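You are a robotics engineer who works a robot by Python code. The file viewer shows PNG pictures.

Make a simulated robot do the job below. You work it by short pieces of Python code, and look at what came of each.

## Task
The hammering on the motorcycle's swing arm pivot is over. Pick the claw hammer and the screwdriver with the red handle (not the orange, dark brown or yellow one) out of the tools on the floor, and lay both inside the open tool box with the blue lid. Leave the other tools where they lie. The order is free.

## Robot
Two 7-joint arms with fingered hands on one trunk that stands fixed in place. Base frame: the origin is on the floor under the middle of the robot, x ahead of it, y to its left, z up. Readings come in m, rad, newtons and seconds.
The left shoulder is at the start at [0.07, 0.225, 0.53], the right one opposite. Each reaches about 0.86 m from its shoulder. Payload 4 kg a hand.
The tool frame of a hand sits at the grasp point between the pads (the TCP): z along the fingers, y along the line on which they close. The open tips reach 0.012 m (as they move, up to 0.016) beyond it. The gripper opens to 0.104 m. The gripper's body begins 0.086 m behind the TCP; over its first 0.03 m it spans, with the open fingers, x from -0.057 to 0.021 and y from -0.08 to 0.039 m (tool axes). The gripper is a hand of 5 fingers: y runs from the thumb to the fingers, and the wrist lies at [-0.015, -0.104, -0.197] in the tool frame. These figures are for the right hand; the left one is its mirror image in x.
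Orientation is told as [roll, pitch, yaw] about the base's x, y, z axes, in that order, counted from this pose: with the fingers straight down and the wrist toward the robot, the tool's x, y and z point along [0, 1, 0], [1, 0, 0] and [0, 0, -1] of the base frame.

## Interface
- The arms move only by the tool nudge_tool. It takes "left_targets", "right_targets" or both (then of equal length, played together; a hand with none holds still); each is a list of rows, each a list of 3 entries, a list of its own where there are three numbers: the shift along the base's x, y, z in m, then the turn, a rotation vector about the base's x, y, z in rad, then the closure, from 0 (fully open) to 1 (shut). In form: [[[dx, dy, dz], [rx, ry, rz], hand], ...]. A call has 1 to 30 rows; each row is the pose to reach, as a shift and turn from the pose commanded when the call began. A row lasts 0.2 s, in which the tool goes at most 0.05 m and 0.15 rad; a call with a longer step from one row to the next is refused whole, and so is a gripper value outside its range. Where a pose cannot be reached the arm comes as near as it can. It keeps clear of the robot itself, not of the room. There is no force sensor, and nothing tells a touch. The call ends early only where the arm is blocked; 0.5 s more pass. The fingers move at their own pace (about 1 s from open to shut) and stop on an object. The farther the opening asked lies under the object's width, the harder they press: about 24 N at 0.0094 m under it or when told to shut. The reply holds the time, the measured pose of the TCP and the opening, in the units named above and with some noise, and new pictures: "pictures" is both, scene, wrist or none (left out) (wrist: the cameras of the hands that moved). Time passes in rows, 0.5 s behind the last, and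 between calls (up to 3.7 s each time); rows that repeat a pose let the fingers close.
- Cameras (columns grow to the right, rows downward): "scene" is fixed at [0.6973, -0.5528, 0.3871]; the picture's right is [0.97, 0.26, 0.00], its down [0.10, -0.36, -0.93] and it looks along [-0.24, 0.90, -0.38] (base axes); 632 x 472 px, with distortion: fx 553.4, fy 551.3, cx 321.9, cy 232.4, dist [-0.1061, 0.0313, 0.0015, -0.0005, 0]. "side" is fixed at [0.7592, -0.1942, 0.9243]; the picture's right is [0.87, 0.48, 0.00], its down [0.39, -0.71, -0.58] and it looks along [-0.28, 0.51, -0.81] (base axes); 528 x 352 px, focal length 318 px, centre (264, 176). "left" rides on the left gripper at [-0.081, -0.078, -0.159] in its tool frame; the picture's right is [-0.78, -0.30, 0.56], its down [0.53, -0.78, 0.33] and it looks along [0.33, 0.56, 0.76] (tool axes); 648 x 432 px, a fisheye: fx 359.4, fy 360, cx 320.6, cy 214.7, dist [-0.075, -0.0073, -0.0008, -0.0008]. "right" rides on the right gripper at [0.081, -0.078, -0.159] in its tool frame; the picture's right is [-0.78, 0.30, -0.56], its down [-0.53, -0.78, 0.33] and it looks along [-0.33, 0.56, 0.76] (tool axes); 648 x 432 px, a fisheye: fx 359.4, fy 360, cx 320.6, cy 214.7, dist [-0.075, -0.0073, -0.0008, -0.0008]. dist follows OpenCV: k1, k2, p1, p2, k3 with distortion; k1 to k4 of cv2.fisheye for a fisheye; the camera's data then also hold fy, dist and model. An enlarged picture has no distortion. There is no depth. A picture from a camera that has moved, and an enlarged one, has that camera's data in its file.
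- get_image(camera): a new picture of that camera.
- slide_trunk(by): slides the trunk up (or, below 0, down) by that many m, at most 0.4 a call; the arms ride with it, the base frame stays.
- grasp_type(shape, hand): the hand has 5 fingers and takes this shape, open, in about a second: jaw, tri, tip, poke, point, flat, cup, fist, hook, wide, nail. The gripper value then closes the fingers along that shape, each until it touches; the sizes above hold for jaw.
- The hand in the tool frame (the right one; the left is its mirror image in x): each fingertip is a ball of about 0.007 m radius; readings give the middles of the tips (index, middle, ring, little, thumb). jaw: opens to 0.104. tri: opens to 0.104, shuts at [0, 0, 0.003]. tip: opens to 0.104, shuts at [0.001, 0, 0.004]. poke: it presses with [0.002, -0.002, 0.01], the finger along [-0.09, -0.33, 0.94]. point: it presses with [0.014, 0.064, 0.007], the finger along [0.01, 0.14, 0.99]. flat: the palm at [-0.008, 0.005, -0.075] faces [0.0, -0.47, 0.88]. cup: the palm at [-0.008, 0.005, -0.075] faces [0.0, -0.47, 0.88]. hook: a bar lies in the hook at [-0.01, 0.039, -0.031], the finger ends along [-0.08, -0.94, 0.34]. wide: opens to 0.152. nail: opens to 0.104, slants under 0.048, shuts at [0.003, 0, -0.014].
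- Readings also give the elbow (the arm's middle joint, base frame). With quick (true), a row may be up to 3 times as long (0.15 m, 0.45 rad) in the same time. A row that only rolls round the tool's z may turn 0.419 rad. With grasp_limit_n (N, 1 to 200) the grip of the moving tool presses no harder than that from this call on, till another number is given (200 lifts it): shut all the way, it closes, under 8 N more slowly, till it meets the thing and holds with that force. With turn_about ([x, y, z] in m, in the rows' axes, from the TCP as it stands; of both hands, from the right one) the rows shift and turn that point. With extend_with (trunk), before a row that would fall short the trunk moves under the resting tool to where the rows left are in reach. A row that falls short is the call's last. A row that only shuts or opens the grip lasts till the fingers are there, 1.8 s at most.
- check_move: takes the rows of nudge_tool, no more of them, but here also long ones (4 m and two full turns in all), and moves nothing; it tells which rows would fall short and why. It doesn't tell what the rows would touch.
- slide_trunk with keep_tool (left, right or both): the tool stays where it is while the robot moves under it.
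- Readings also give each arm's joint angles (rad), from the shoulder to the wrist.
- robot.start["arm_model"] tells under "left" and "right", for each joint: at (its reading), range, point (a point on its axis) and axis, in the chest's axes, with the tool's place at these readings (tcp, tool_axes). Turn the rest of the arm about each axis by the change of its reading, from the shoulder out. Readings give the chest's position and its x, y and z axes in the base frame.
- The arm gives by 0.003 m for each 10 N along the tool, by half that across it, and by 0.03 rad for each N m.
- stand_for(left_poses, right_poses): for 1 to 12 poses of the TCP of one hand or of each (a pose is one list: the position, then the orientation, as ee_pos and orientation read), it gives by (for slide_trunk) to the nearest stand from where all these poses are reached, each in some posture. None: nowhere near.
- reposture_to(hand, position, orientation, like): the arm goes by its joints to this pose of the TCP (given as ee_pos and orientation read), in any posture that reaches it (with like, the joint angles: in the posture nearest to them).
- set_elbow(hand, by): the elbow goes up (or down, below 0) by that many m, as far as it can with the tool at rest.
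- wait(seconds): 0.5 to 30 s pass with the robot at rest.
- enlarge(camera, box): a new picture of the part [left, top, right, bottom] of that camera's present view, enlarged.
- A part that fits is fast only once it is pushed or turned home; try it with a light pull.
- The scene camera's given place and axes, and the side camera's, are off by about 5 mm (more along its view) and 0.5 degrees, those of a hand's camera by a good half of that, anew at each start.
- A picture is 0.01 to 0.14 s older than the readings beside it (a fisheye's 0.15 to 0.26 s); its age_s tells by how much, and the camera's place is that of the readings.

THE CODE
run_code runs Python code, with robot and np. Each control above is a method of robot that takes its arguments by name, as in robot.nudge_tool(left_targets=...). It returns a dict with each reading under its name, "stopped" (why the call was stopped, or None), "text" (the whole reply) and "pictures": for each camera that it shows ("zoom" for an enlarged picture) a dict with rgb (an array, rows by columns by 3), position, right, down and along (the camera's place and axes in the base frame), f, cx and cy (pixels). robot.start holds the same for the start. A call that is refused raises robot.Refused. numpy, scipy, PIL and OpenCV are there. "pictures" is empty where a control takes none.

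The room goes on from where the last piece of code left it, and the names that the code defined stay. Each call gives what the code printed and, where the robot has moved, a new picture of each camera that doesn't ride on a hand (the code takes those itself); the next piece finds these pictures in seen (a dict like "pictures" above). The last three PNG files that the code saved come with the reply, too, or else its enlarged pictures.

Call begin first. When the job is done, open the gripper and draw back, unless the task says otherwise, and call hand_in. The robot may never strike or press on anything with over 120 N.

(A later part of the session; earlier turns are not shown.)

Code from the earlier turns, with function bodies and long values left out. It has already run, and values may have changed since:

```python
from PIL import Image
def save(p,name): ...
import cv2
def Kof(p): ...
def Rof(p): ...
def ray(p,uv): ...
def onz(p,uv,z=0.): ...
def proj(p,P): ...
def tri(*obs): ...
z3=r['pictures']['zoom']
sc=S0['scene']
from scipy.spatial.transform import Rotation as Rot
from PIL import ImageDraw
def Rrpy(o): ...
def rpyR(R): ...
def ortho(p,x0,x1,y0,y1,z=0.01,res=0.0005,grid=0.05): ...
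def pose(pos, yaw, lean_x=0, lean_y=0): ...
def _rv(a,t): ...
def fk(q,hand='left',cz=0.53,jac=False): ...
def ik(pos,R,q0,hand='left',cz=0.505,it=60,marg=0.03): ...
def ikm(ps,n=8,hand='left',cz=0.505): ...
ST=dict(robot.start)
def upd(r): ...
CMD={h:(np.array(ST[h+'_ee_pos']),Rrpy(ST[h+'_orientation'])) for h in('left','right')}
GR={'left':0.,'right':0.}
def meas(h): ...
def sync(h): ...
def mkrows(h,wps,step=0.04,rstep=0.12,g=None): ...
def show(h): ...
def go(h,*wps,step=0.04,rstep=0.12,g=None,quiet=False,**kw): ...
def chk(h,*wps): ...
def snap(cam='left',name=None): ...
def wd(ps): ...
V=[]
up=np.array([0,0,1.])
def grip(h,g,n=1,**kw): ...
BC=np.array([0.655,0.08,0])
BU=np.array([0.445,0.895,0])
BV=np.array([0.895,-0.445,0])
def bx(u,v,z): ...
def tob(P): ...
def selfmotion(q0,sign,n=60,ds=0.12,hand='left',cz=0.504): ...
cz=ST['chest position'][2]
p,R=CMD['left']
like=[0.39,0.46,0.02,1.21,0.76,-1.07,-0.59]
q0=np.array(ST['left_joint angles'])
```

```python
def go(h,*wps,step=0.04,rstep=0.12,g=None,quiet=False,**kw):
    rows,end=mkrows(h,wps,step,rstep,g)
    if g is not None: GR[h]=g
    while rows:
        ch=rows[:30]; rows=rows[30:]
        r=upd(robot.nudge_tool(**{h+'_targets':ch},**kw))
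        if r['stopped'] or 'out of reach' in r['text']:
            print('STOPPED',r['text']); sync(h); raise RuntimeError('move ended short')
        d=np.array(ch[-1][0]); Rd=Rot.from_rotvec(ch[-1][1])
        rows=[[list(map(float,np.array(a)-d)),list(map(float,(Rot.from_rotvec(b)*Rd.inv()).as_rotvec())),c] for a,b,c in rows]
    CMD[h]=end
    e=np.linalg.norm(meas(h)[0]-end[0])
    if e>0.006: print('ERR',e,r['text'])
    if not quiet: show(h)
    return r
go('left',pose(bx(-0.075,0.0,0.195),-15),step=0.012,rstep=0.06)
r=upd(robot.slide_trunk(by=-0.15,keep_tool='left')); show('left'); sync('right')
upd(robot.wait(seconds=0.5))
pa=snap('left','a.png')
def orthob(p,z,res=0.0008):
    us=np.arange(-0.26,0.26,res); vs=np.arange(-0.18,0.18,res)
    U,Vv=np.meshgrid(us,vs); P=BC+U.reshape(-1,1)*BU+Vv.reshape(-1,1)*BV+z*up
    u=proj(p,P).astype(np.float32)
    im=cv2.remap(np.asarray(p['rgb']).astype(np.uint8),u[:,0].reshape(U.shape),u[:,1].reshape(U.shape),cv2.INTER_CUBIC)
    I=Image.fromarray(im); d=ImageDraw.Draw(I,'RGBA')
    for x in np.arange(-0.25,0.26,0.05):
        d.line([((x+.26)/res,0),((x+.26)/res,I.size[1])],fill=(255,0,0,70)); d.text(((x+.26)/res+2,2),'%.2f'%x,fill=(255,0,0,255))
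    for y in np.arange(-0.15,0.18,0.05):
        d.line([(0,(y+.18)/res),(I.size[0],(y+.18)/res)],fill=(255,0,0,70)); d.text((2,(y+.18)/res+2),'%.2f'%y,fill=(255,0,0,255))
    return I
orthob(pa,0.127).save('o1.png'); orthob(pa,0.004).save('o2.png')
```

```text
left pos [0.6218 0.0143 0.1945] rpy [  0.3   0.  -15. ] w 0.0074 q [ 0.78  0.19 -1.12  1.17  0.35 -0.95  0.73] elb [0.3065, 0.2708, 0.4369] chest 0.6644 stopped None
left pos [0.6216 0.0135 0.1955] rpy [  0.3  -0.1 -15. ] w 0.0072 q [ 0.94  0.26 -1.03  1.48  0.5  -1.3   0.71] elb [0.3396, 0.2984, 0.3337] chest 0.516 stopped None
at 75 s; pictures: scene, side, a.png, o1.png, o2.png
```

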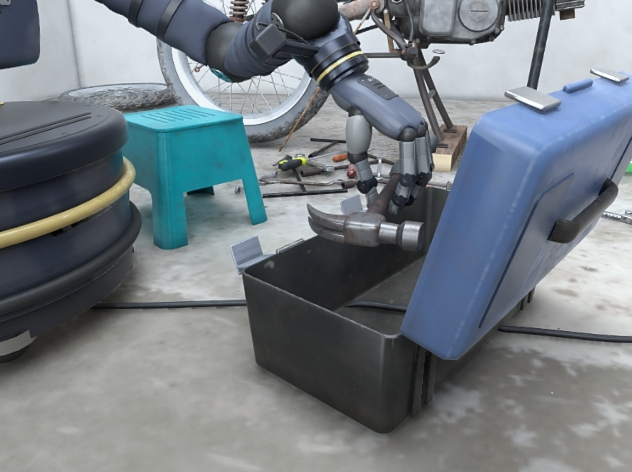

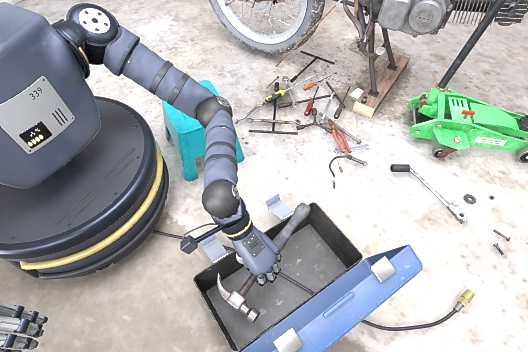

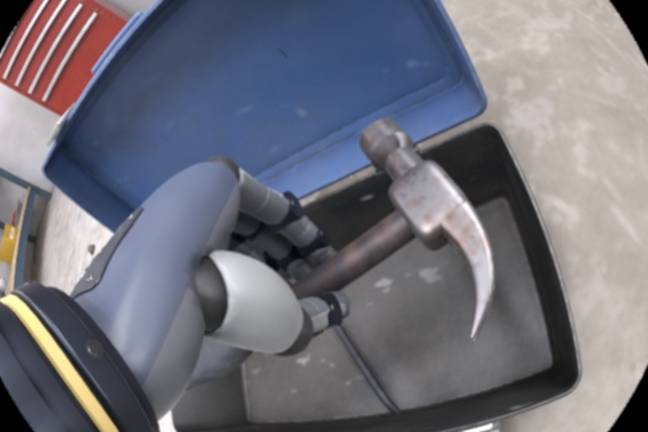

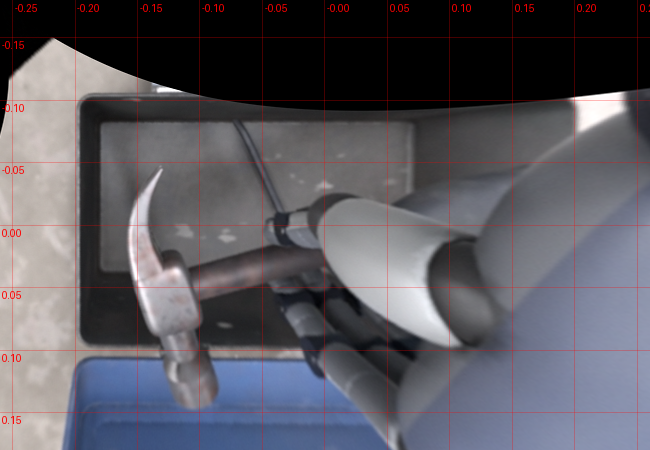

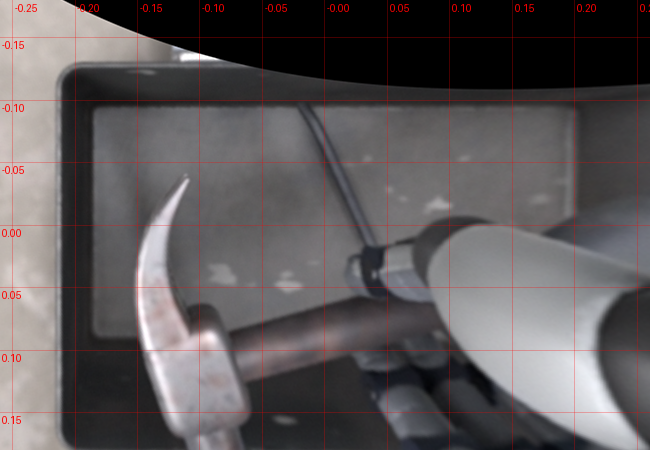

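```python
r=upd(robot.set_elbow(hand='left',by=0.12)); show('left')
pa=snap('left')
orthob(pa,0.197).save('o1.png')
r=robot.enlarge(camera='side',box=[170,170,440,352]); zs=r['pictures']['zoom']
orthob(zs,0.197).save('o2.png')
chk('left',pose(bx(-0.075,0.0,0.1),-15),pose(bx(-0.075,0.0,0.02),-15))
```

```text
left pos [0.6213 0.013  0.1954] rpy [  0.2  -0.1 -15. ] w 0.0071 q [ 1.38  0.36 -1.67  1.48  0.83 -1.03  1.1 ] elb [0.3781, 0.3228, 0.4519] chest 0.5124 stopped None
every row is in reach
left fingertips at the last pose, as now bent (base frame): [[0.633, 0.004, 0.016], [0.635, 0.02, 0.016], [0.641, 0.037, 0.02], [0.64, 0.052, 0.032], [0.611, 0.015, 0.017]]
at 76 s; pictures: scene, side, o1.png, o2.png
```

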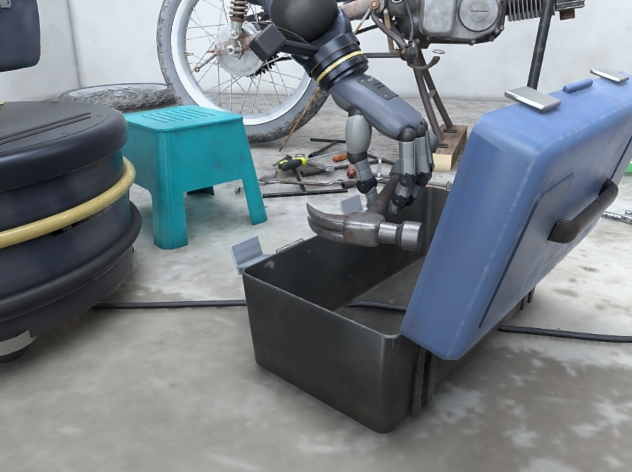

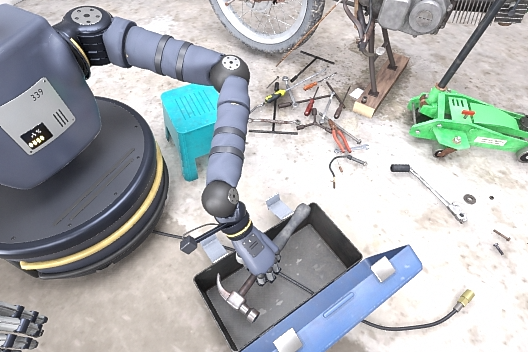

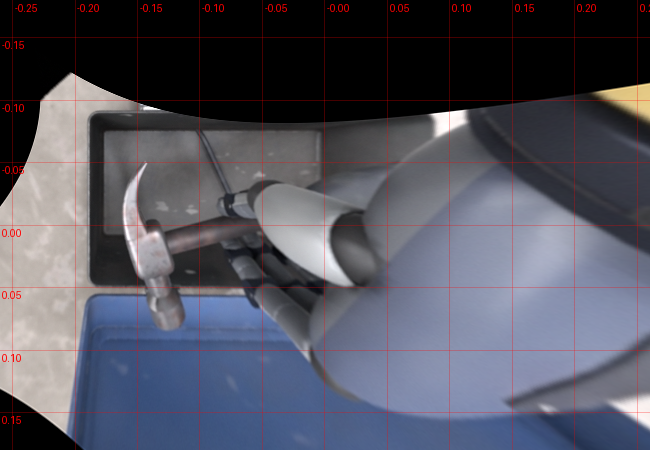

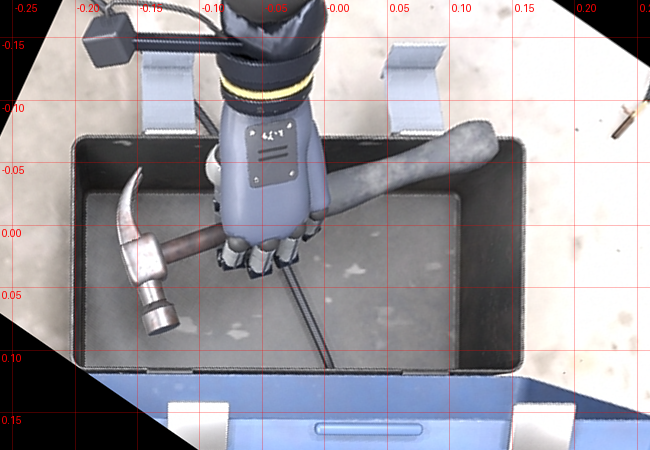

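```python
go('left',pose(bx(-0.075,-0.001,0.18),-20),pose(bx(-0.075,-0.001,0.06),-20),step=0.01,rstep=0.03)
pa=snap('left','a.png')
r=robot.enlarge(camera='side',box=[170,170,440,352]); zs=r['pictures']['zoom']; save(zs,'z3.png')
r=robot.enlarge(camera='scene',box=[220,130,480,330]); save(r['pictures']['zoom'],'z1.png')
print(ST['left_fingertips'])
```

```text
left pos [0.6198 0.0127 0.0608] rpy [  0.1   0.1 -20. ] w 0.0072 q [ 1.16  0.28 -1.75  1.21  0.68 -0.74  1.04] elb [0.364, 0.299, 0.3831] chest 0.515 stopped None
[[-0.005, 0.0129, 0.0045], [0.0107, 0.011, 0.0039], [0.0283, 0.0125, -0.0003], [0.0421, 0.0083, -0.0128], [0.0002, -0.0105, 0.0033]]
at 80 s; pictures: scene, side, a.png, z3.png, z1.png
```

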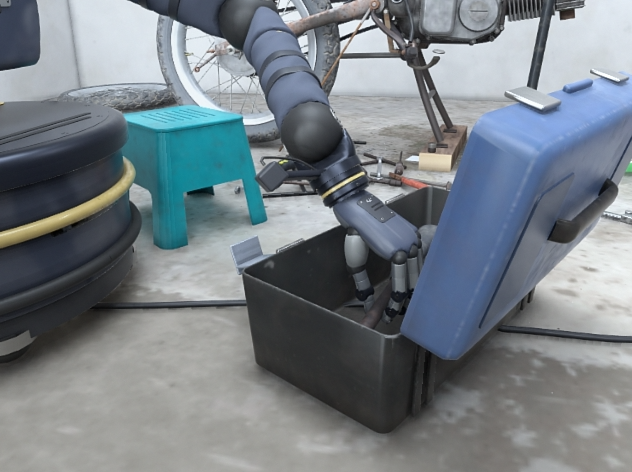

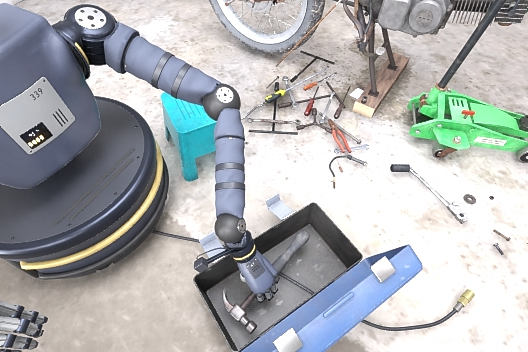

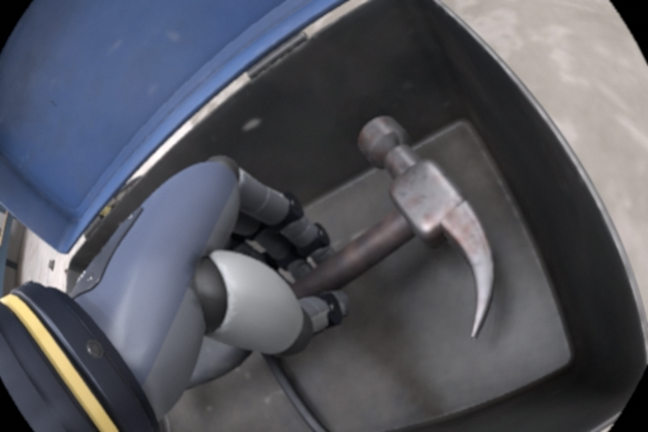

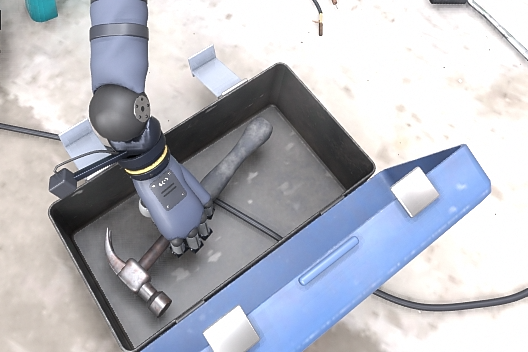

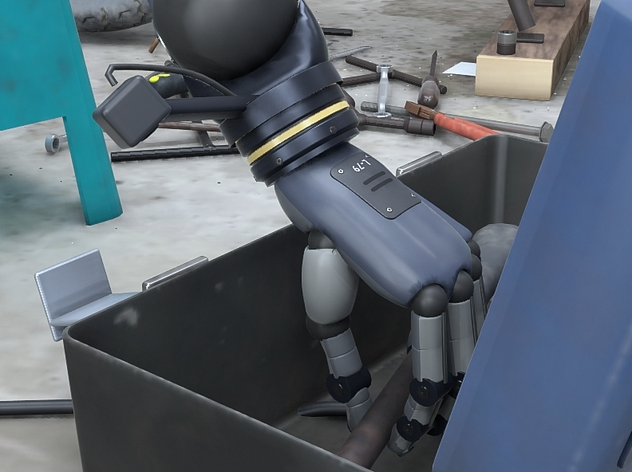

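```python
zc=r['pictures']['zoom']
X,e=tri((zs,(262,128)),(zc,(497,243))); print(tob(X),e)
X,e=tri((zs,(131,274)),(pa,(422,197))); print('head top',tob(X),e)
go('left',pose(bx(-0.075,-0.001,0.026),-20),step=0.006,rstep=0.03)
pa=snap('left','a.png')
r=robot.enlarge(camera='side',box=[170,170,440,352]); zs=r['pictures']['zoom']; save(zs,'z3.png')
r=robot.enlarge(camera='scene',box=[220,130,480,330]); save(r['pictures']['zoom'],'z1.png')
print(ST['left_fingertips'])
```

```text
[ 0.1121 -0.0457  0.0864] [0.0069, 0.0069]
head top [-0.1445  0.017   0.0599] [0.0044, 0.0044]
left pos [0.6185 0.0134 0.0254] rpy [  0.1   0.1 -20. ] w 0.0072 q [ 1.1   0.24 -1.75  1.11  0.65 -0.67  1.03] elb [0.3586, 0.2855, 0.3646] chest 0.515 stopped None
[[-0.005, 0.0129, 0.0045], [0.0107, 0.011, 0.0039], [0.0283, 0.0125, -0.0003], [0.0421, 0.0083, -0.0128], [0.0002, -0.0105, 0.0033]]
at 82 s; pictures: scene, side, a.png, z3.png, z1.png
```

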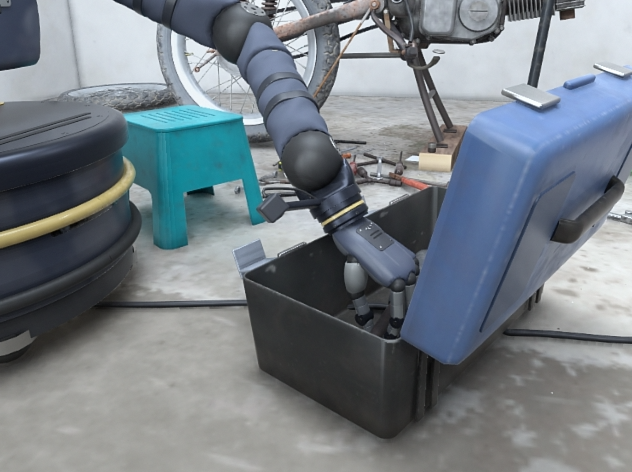

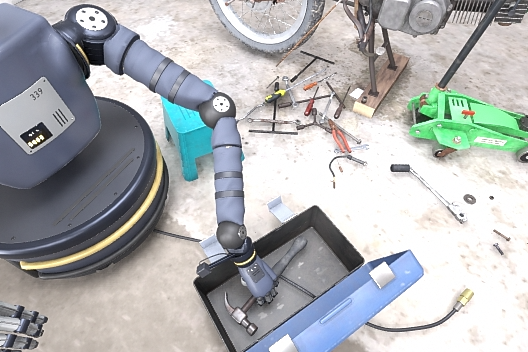

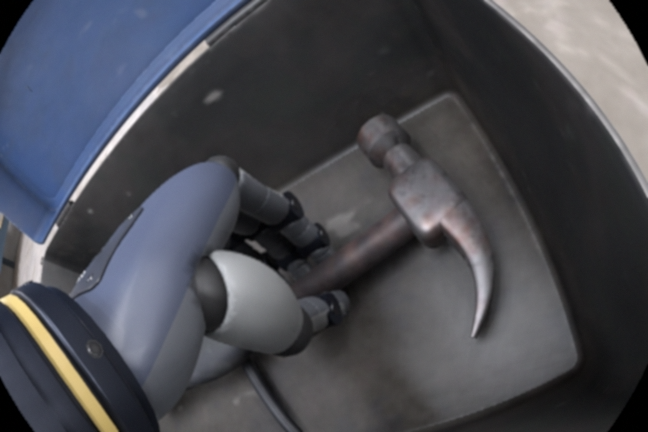

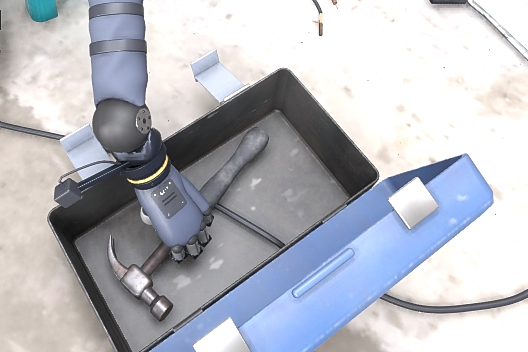

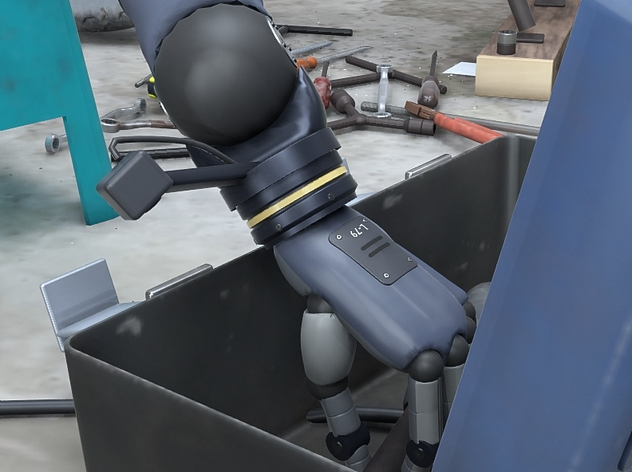

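```python
s1=seen['scene']
print('before')
for n,a,b in [('-u-v',(50,210),(243,272)),('+u-v',(280,63),(432,186)),('lid+',(415,190),(609,73)),('lid-',(231,331),(532,97))]:
    X,e=tri((z3,a),(sc,b)); print(n,tob(X),e)
print('after')
for n,a,b in [('-u-v',(48,213),(244,276)),('+u-v',(285,68),(441,188)),('lid+',(413,201),(612,69)),('lid-',(222,338),(530,95))]:
    X,e=tri((zs,a),(s1,b)); print(n,tob(X),e)
orthob(pa,0.127).save('o1.png'); orthob(pa,0.004).save('o2.png')
pr=snap('right','r.png')
```

```text
before
-u-v [-0.1994 -0.0963  0.1229] [0.0021, 0.0021]
+u-v [ 0.1858 -0.0936  0.1314] [0.001, 0.001]
lid+ [0.1032 0.1656 0.3321] [0.0063, 0.0063]
lid- [-0.1188  0.1641  0.3275] [0.004, 0.004]
after
-u-v [-0.2023 -0.0939  0.1204] [0.0005, 0.0005]
+u-v [ 0.1875 -0.0809  0.1308] [0.0011, 0.0011]
lid+ [0.0906 0.1718 0.3377] [0.007, 0.007]
lid- [-0.1285  0.1651  0.3301] [0.0031, 0.0031]
at 82 s; pictures: o1.png, o2.png, r.png
```

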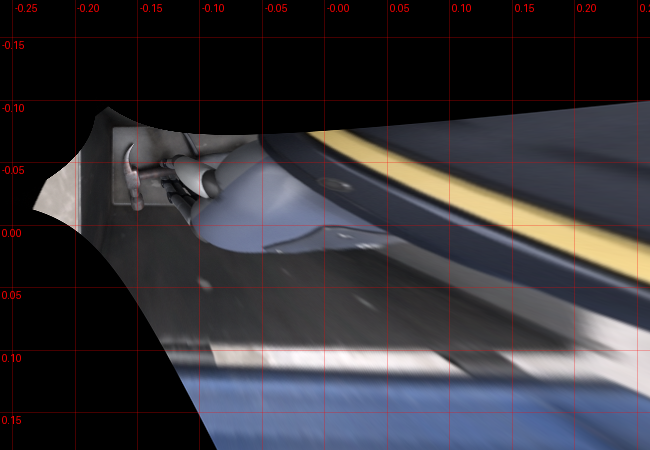

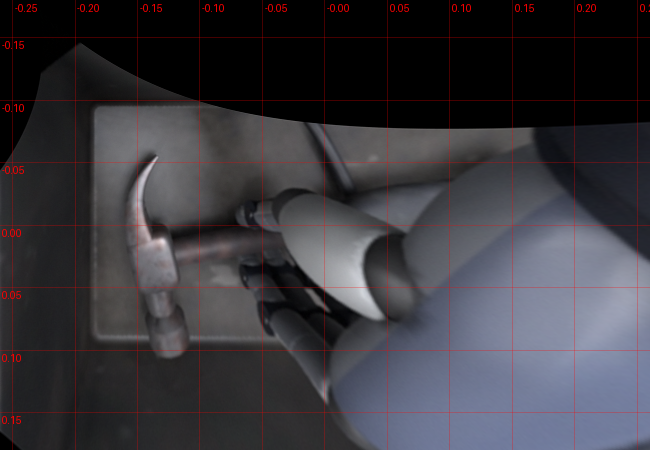

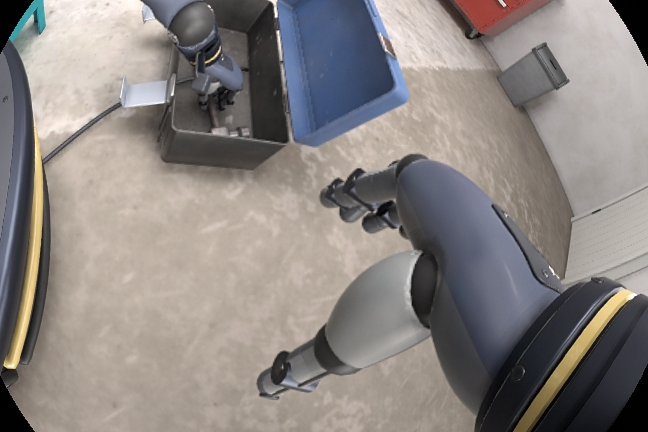

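```python
r=robot.enlarge(camera='right',box=[130,20,310,180]); save(r['pictures']['zoom'],'z1.png')
r=robot.enlarge(camera='scene',box=[290,185,390,265]); save(r['pictures']['zoom'],'z2.png')
a=Image.fromarray(sc['rgb']).crop((200,160,632,460)).resize((864,600),Image.BICUBIC); b=Image.fromarray(s1['rgb']).crop((200,160,632,460)).resize((864,600),Image.BICUBIC)
I=Image.new('RGB',(864,1200)); I.paste(a,(0,0)); I.paste(b,(0,600)); I.save('cmp.png')
```

```text
at 82 s; pictures: z1.png, z2.png, cmp.png
```

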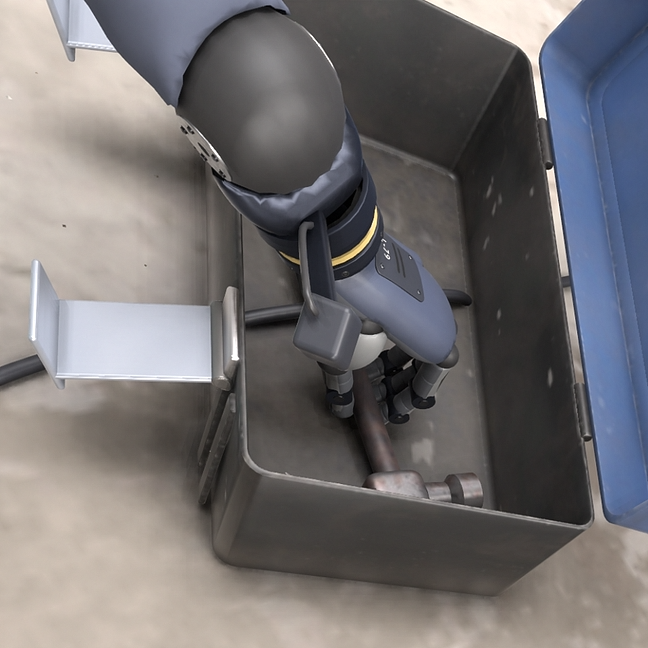

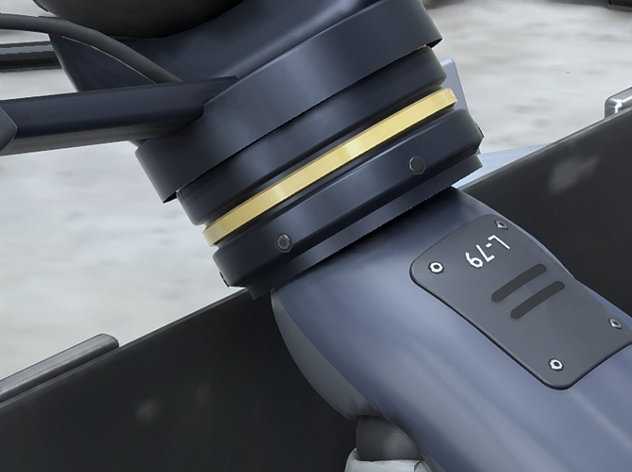

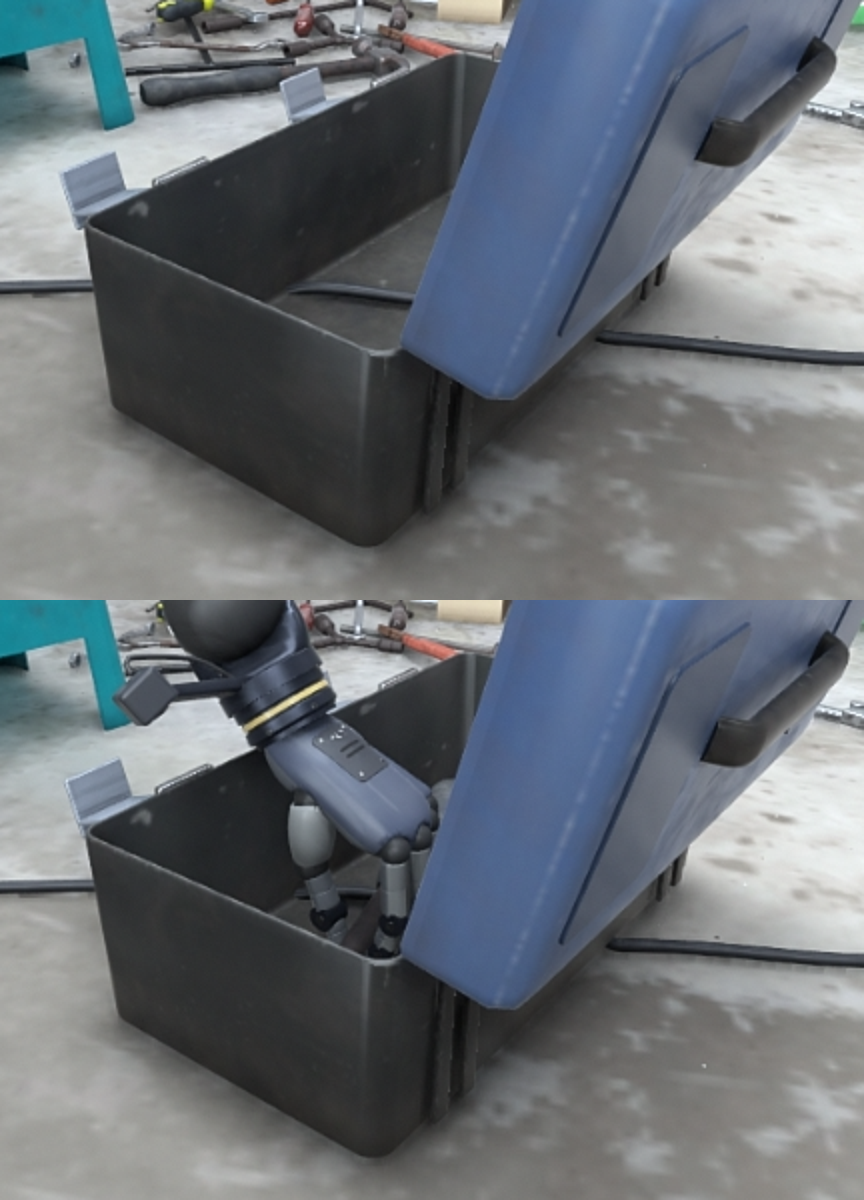

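```python
go('left',pose(bx(-0.075,-0.001,0.0225),-20),step=0.0015)
p1=snap('left','b.png')
GR['left']=0.62
rows=[[[0,0,0],[0,0,0],float(g)] for g in (0.92,0.88,0.84,0.80,0.75,0.70,0.62)]
r=upd(robot.nudge_tool(left_targets=rows)); show('left'); print(ST['left_fingertips'])
pa=snap('left','a.png')
r=robot.enlarge(camera='side',box=[170,170,440,352]); zs=r['pictures']['zoom']; save(zs,'z3.png')
```

```text
left pos [0.6206 0.0127 0.0221] rpy [  0.1   0.1 -20. ] w 0.0071 q [ 1.09  0.23 -1.75  1.09  0.65 -0.67  1.03] elb [0.3575, 0.2804, 0.364] chest 0.515 stopped None
left pos [0.6206 0.0127 0.0219] rpy [ -0.1  -0.1 -20. ] w 0.0398 q [ 1.09  0.23 -1.75  1.09  0.64 -0.66  1.03] elb [0.3572, 0.278, 0.3624] chest 0.515 stopped None
[[-0.006, 0.0268, 0.0044], [0.0108, 0.0273, 0.0043], [0.028, 0.0272, -0.0004], [0.0429, 0.0291, -0.0118], [0.0001, -0.0268, 0.0034]]
at 85 s; pictures: scene, side, b.png, a.png, z3.png
```

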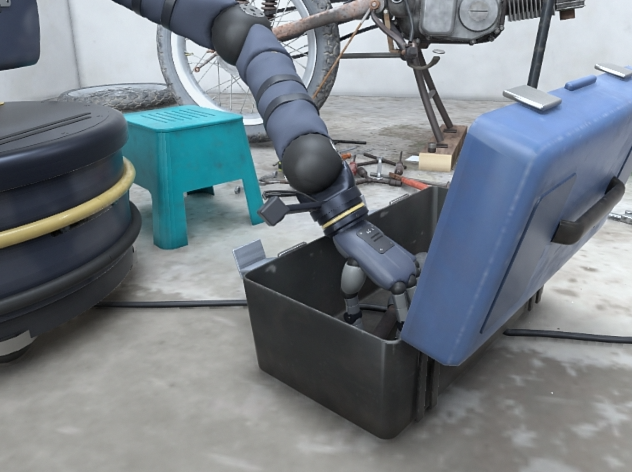

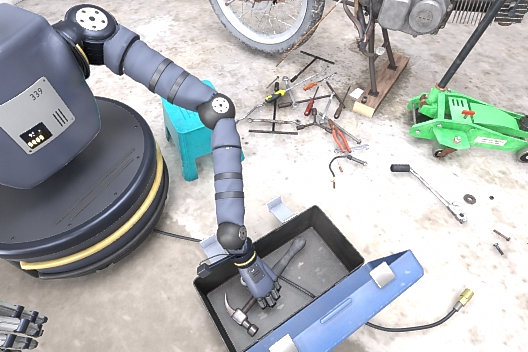

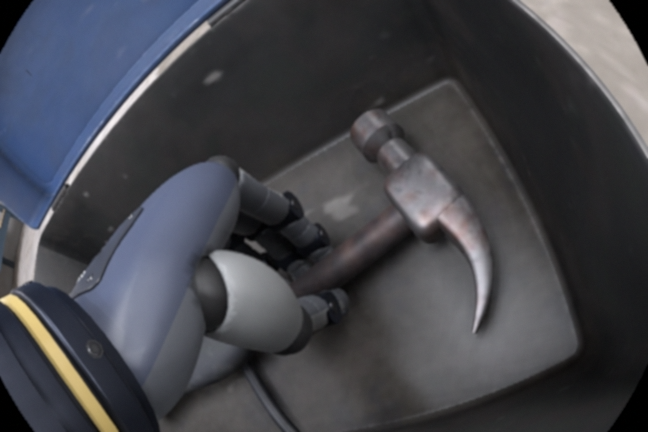

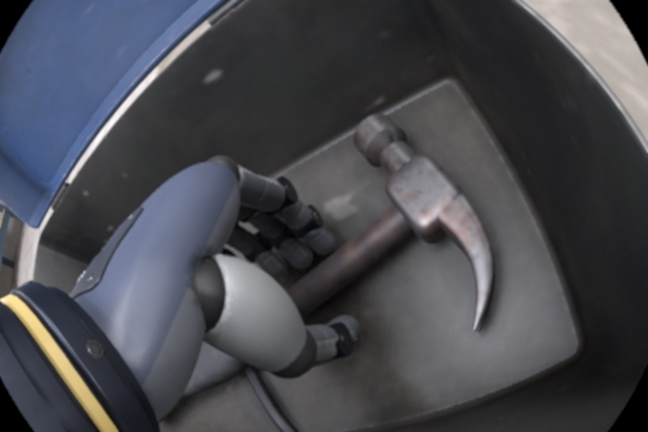

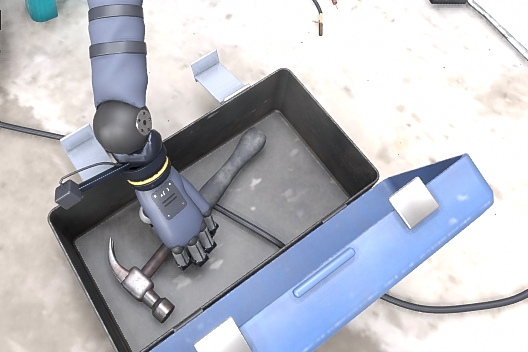

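```python
go('left',pose(bx(-0.075,-0.001,0.06),-20),step=0.01,quiet=True)
go('left',pose(bx(-0.075,-0.001,0.22),-20),step=0.025)
upd(robot.wait(seconds=0.5))
pa=snap('left','a.png'); pbox=pa
orthob(pa,0.127).save('o1.png'); orthob(pa,0.015).save('o2.png')
```

```text
left pos [0.6209 0.0118 0.2213] rpy [  0.1  -0.1 -20. ] w 0.0398 q [ 1.42  0.39 -1.65  1.5   0.91 -1.    0.97] elb [0.3804, 0.3316, 0.4666] chest 0.5155 stopped None
at 89 s; pictures: scene, side, a.png, o1.png, o2.png
```

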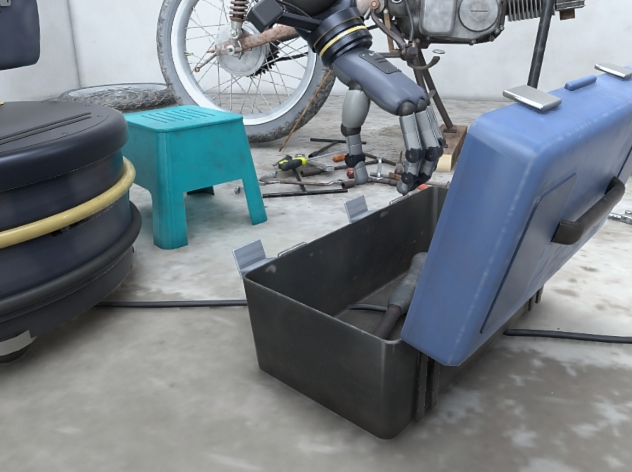

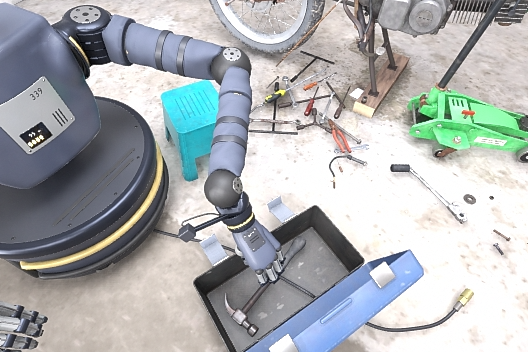

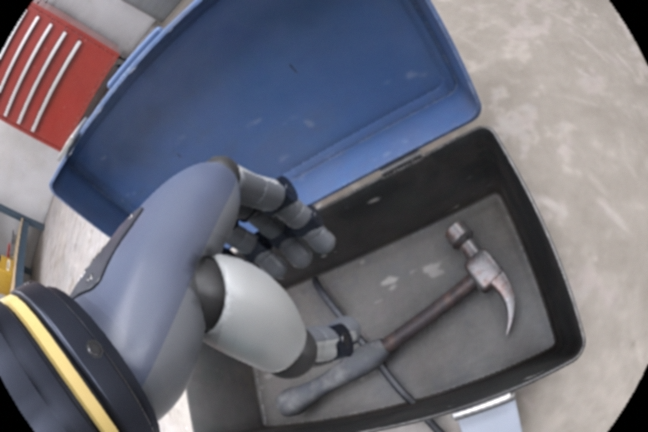

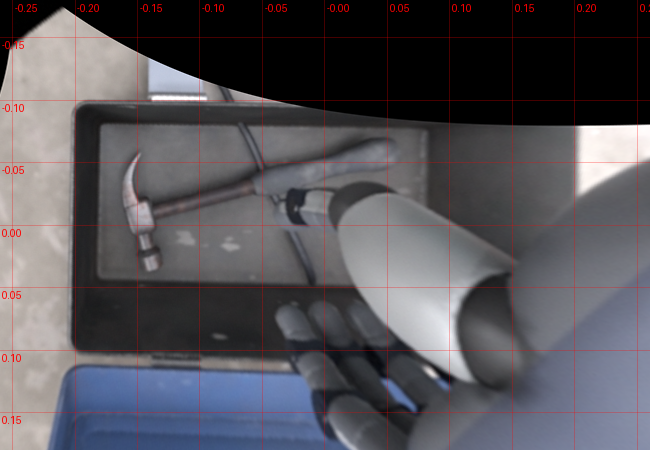

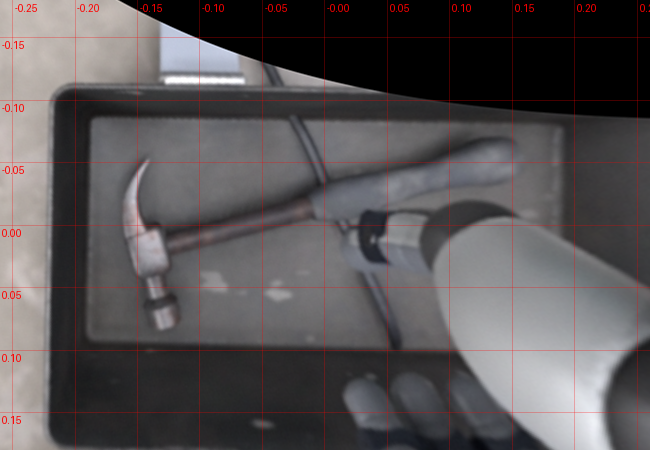

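```python
go('left',pose((0.58,0.25,0.27),-10),pose((0.50,0.55,0.27),8,0,15),step=0.04)
r=upd(robot.slide_trunk(by=-0.012,keep_tool='left')); print(r['trunk travel left (down, up)']); sync('right')
ps=pose((0.42,0.74,0.14),8,0,30)
chk('left',ps)
go('left',ps,step=0.03,g=0.5); upd(robot.wait(seconds=0.5))
V.append(snap('left','a.png'))
ortho(V[-1],0.33,0.55,0.68,0.95,0.015,0.0004,0.02).save('o1.png')
```

```text
left pos [0.5005 0.5496 0.271 ] rpy [14.9  0.1  8. ] w 0.0401 q [ 1.4   1.54 -1.56  1.78  0.99 -0.94  0.52] elb [0.098, 0.5557, 0.5112] chest 0.5182 stopped None
[-0.002, 0.938]
every row is in reach
left fingertips at the last pose, as now bent (base frame): [[0.446, 0.74, 0.134], [0.445, 0.754, 0.143], [0.443, 0.767, 0.154], [0.444, 0.774, 0.172], [0.393, 0.737, 0.138]]
left pos [0.4202 0.738  0.1416] rpy [29.9  0.2  8. ] w 0.0514 q [ 1.11  1.57 -1.74  1.35  0.7  -0.38  0.56] elb [0.0863, 0.5558, 0.4955] chest 0.509 stopped None
at 96 s; pictures: scene, side, a.png, o1.png
```

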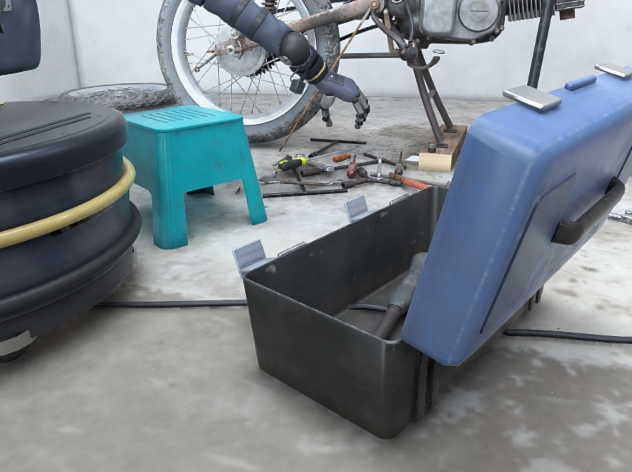

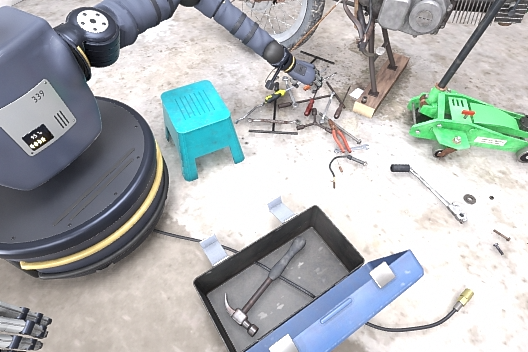

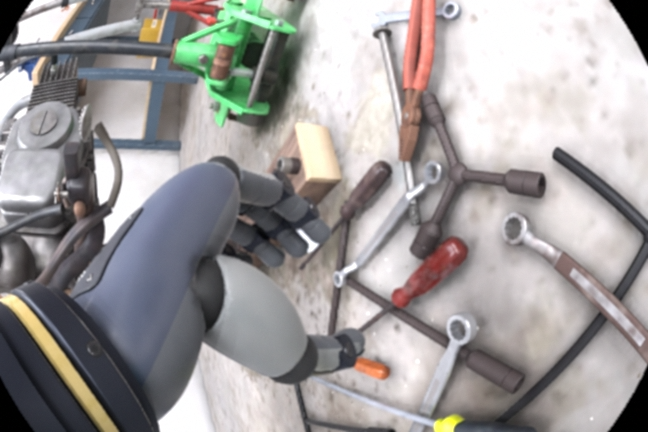

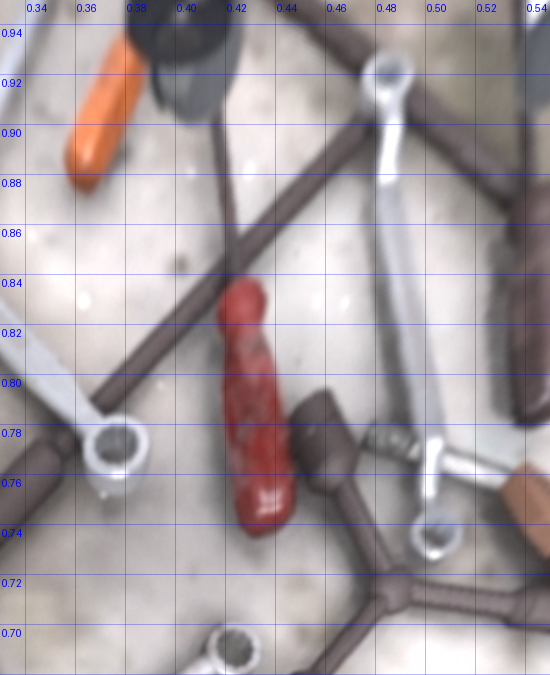

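```python
ims=[]
for sh in ('tri','nail','tip'):
    r=upd(robot.grasp_type(shape=sh,hand='left')); print(sh,ST['left_fingertips'],ST['left_grip_width'])
    for g in (0.55,0.76): grip('left',g)
    a=robot.enlarge(camera='scene',box=[300,65,400,140])['pictures']['zoom']['rgb']
    b=snap('left')['rgb']
    I=Image.new('RGB',(632+648,472)); I.paste(Image.fromarray(a),(0,0)); I.paste(Image.fromarray(b),(632,0)); I.save(sh+'.png')
```

```text
tri [[-0.0094, 0.0587, 0.0031], [0.0094, 0.0581, 0.0034], [0.0248, -0.0076, -0.0525], [0.0365, -0.0082, -0.0577], [0.0003, -0.059, 0.002]] 0.096
0.55 w 0.046 pos [0.4203, 0.738, 0.1415] [[-0.01, 0.0301, 0.0043], [0.0088, 0.0307, 0.0034], [0.0253, -0.0069, -0.0546], [0.0357, -0.0078, -0.062], [-0.0005, -0.031, 0.003]] None
0.76 w 0.0255 pos [0.4203, 0.738, 0.1415] [[-0.0077, 0.0201, 0.004], [0.0093, 0.02, 0.0043], [0.0253, -0.0069, -0.0546], [0.0357, -0.0078, -0.062], [-0.0002, -0.0201, 0.0023]] None
nail [[-0.0018, 0.057, 0.003], [0.0104, -0.0028, -0.0446], [0.0253, -0.0069, -0.0546], [0.0365, -0.0074, -0.0615], [0.0, -0.0594, 0.0022]] 0.0965
0.55 w 0.0435 pos [0.4203, 0.738, 0.1415] [[-0.0018, 0.0249, -0.015], [0.0094, -0.0042, -0.0499], [0.0247, -0.0064, -0.0583], [0.036, -0.0089, -0.0643], [-0.0007, -0.0259, -0.0145]] None
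0.76 w 0.0249 pos [0.4203, 0.738, 0.1415] [[-0.002, 0.0197, -0.0145], [0.0089, -0.004, -0.0473], [0.0251, -0.0074, -0.0557], [0.0367, -0.008, -0.0627], [-0.002, -0.0204, -0.0155]] None
tip [[-0.0005, 0.0587, 0.0027], [0.0089, -0.004, -0.0473], [0.0251, -0.0074, -0.0557], [0.0367, -0.008, -0.0627], [-0.0016, -0.0567, 0.0027]] 0.092
0.55 w 0.0462 pos [0.4202, 0.738, 0.1415] [[0.0, 0.0304, 0.0039], [0.0089, -0.004, -0.0473], [0.0251, -0.0072, -0.0557], [0.0365, -0.008, -0.0617], [-0.0001, -0.0306, 0.003]] None
0.76 w 0.0235 pos [0.4203, 0.738, 0.1415] [[-0.001, 0.0178, 0.0037], [0.0089, -0.004, -0.0473], [0.0245, -0.0069, -0.0557], [0.0365, -0.008, -0.0617], [-0.0001, -0.0195, 0.0032]] None
at 108 s; pictures: scene, side, tri.png, nail.png, tip.png
```

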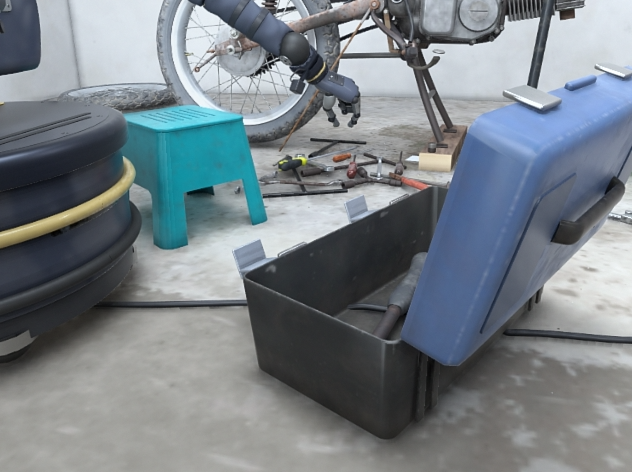

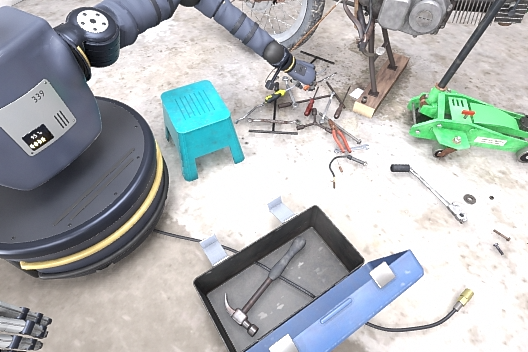

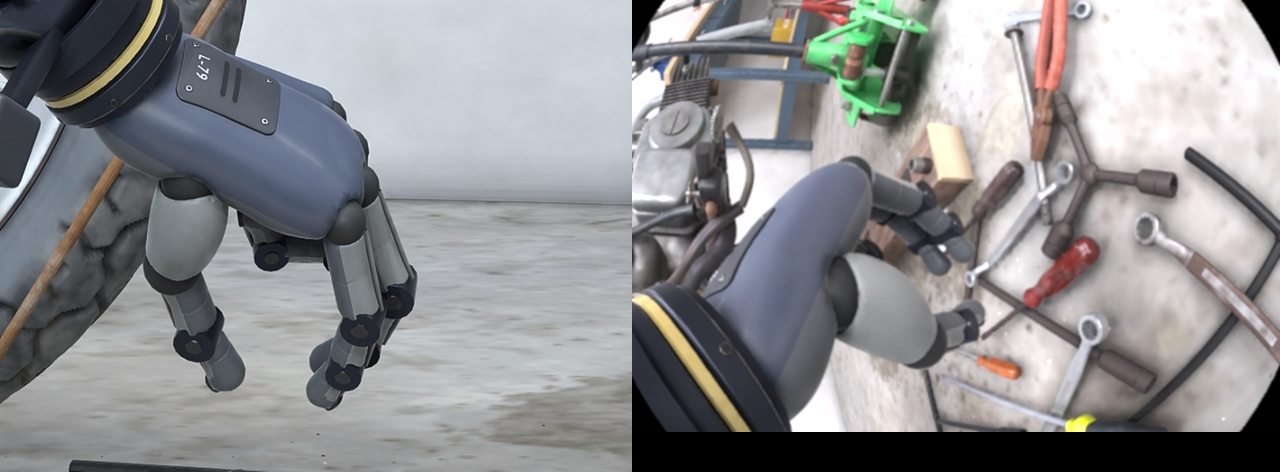

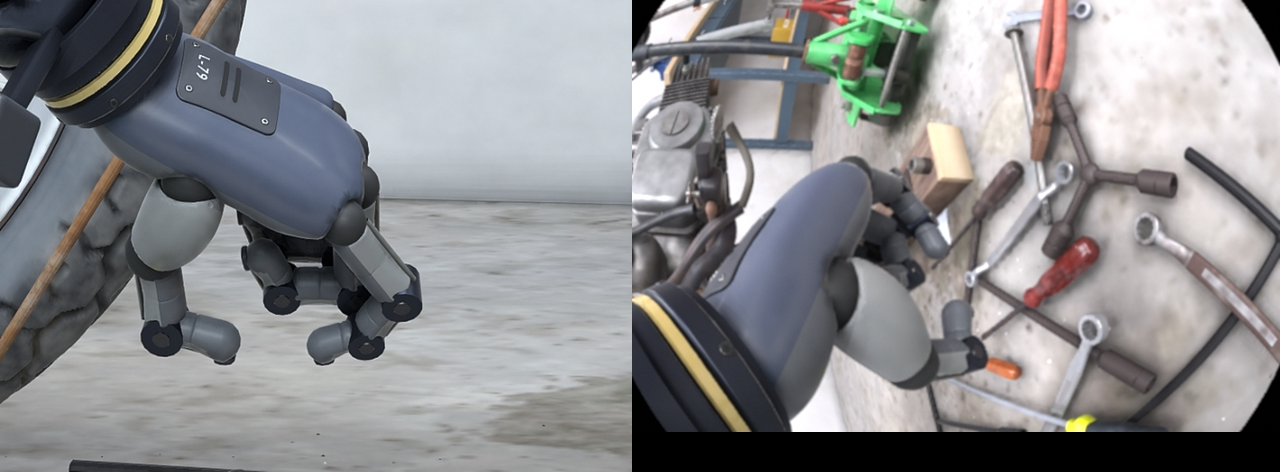

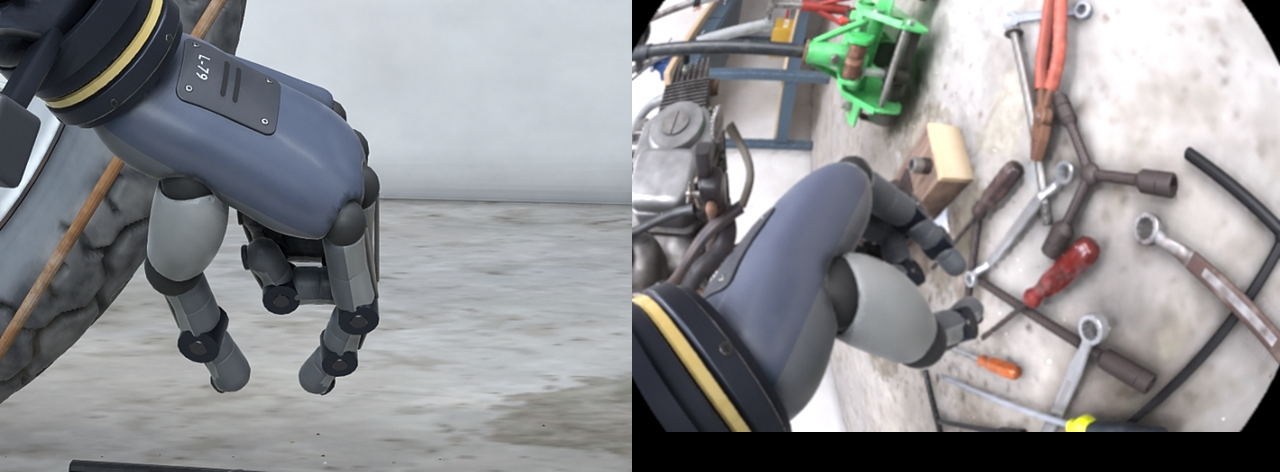

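```python
grip('left',0.55)
Z=[]
def zoomat(P,half=70,cam='left'):
    p=snap(cam); u=proj(p,P)[0]
    h,w=p['rgb'].shape[:2]
    box=[int(max(0,u[0]-half*1.5)),int(max(0,u[1]-half)),int(min(w,u[0]+half*1.5)),int(min(h,u[1]+half))]
    return robot.enlarge(camera=cam,box=box)['pictures']['zoom']
Sc=np.array([0.435,0.79,0.015])
Z.append(zoomat(Sc))
go('left',pose((0.47,0.80,0.13),45,0,22),step=0.03); upd(robot.wait(seconds=0.5))
Z.append(zoomat(Sc))
go('left',pose((0.44,0.76,0.13),85,10,5),step=0.03); upd(robot.wait(seconds=0.5))
Z.append(zoomat(Sc))
for i,z in enumerate(Z):
    print(z['position'])
    ortho(z,0.37,0.50,0.72,0.87,0.015,0.00025,0.01).save('o%d.png'%i)
```

```text
0.55 w 0.0471 pos [0.4202, 0.738, 0.1415] [[0.0004, 0.0309, 0.0033], [0.0089, -0.004, -0.0473], [0.0245, -0.0069, -0.0557], [0.0365, -0.008, -0.0617], [0.0, -0.0328, 0.0033]] None
left pos [0.4715 0.7999 0.131 ] rpy [21.8  0.4 44.9] w 0.0472 q [ 1.21  1.16 -1.78  0.68  1.17 -0.68  0.6 ] elb [0.2078, 0.5215, 0.4454] chest 0.5029 stopped None
left pos [0.4396 0.7593 0.1316] rpy [ 5.  10.1 86. ] w 0.0472 q [ 1.2   1.2  -1.64  0.7   1.31 -1.04  1.15] elb [0.1987, 0.5262, 0.4541] chest 0.5029 stopped None
[0.3635 0.5821 0.2389]
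[0.5116 0.6504 0.2496]
[0.5316 0.7043 0.2947]
at 113 s; pictures: scene, side, o0.png, o1.png, o2.png
```

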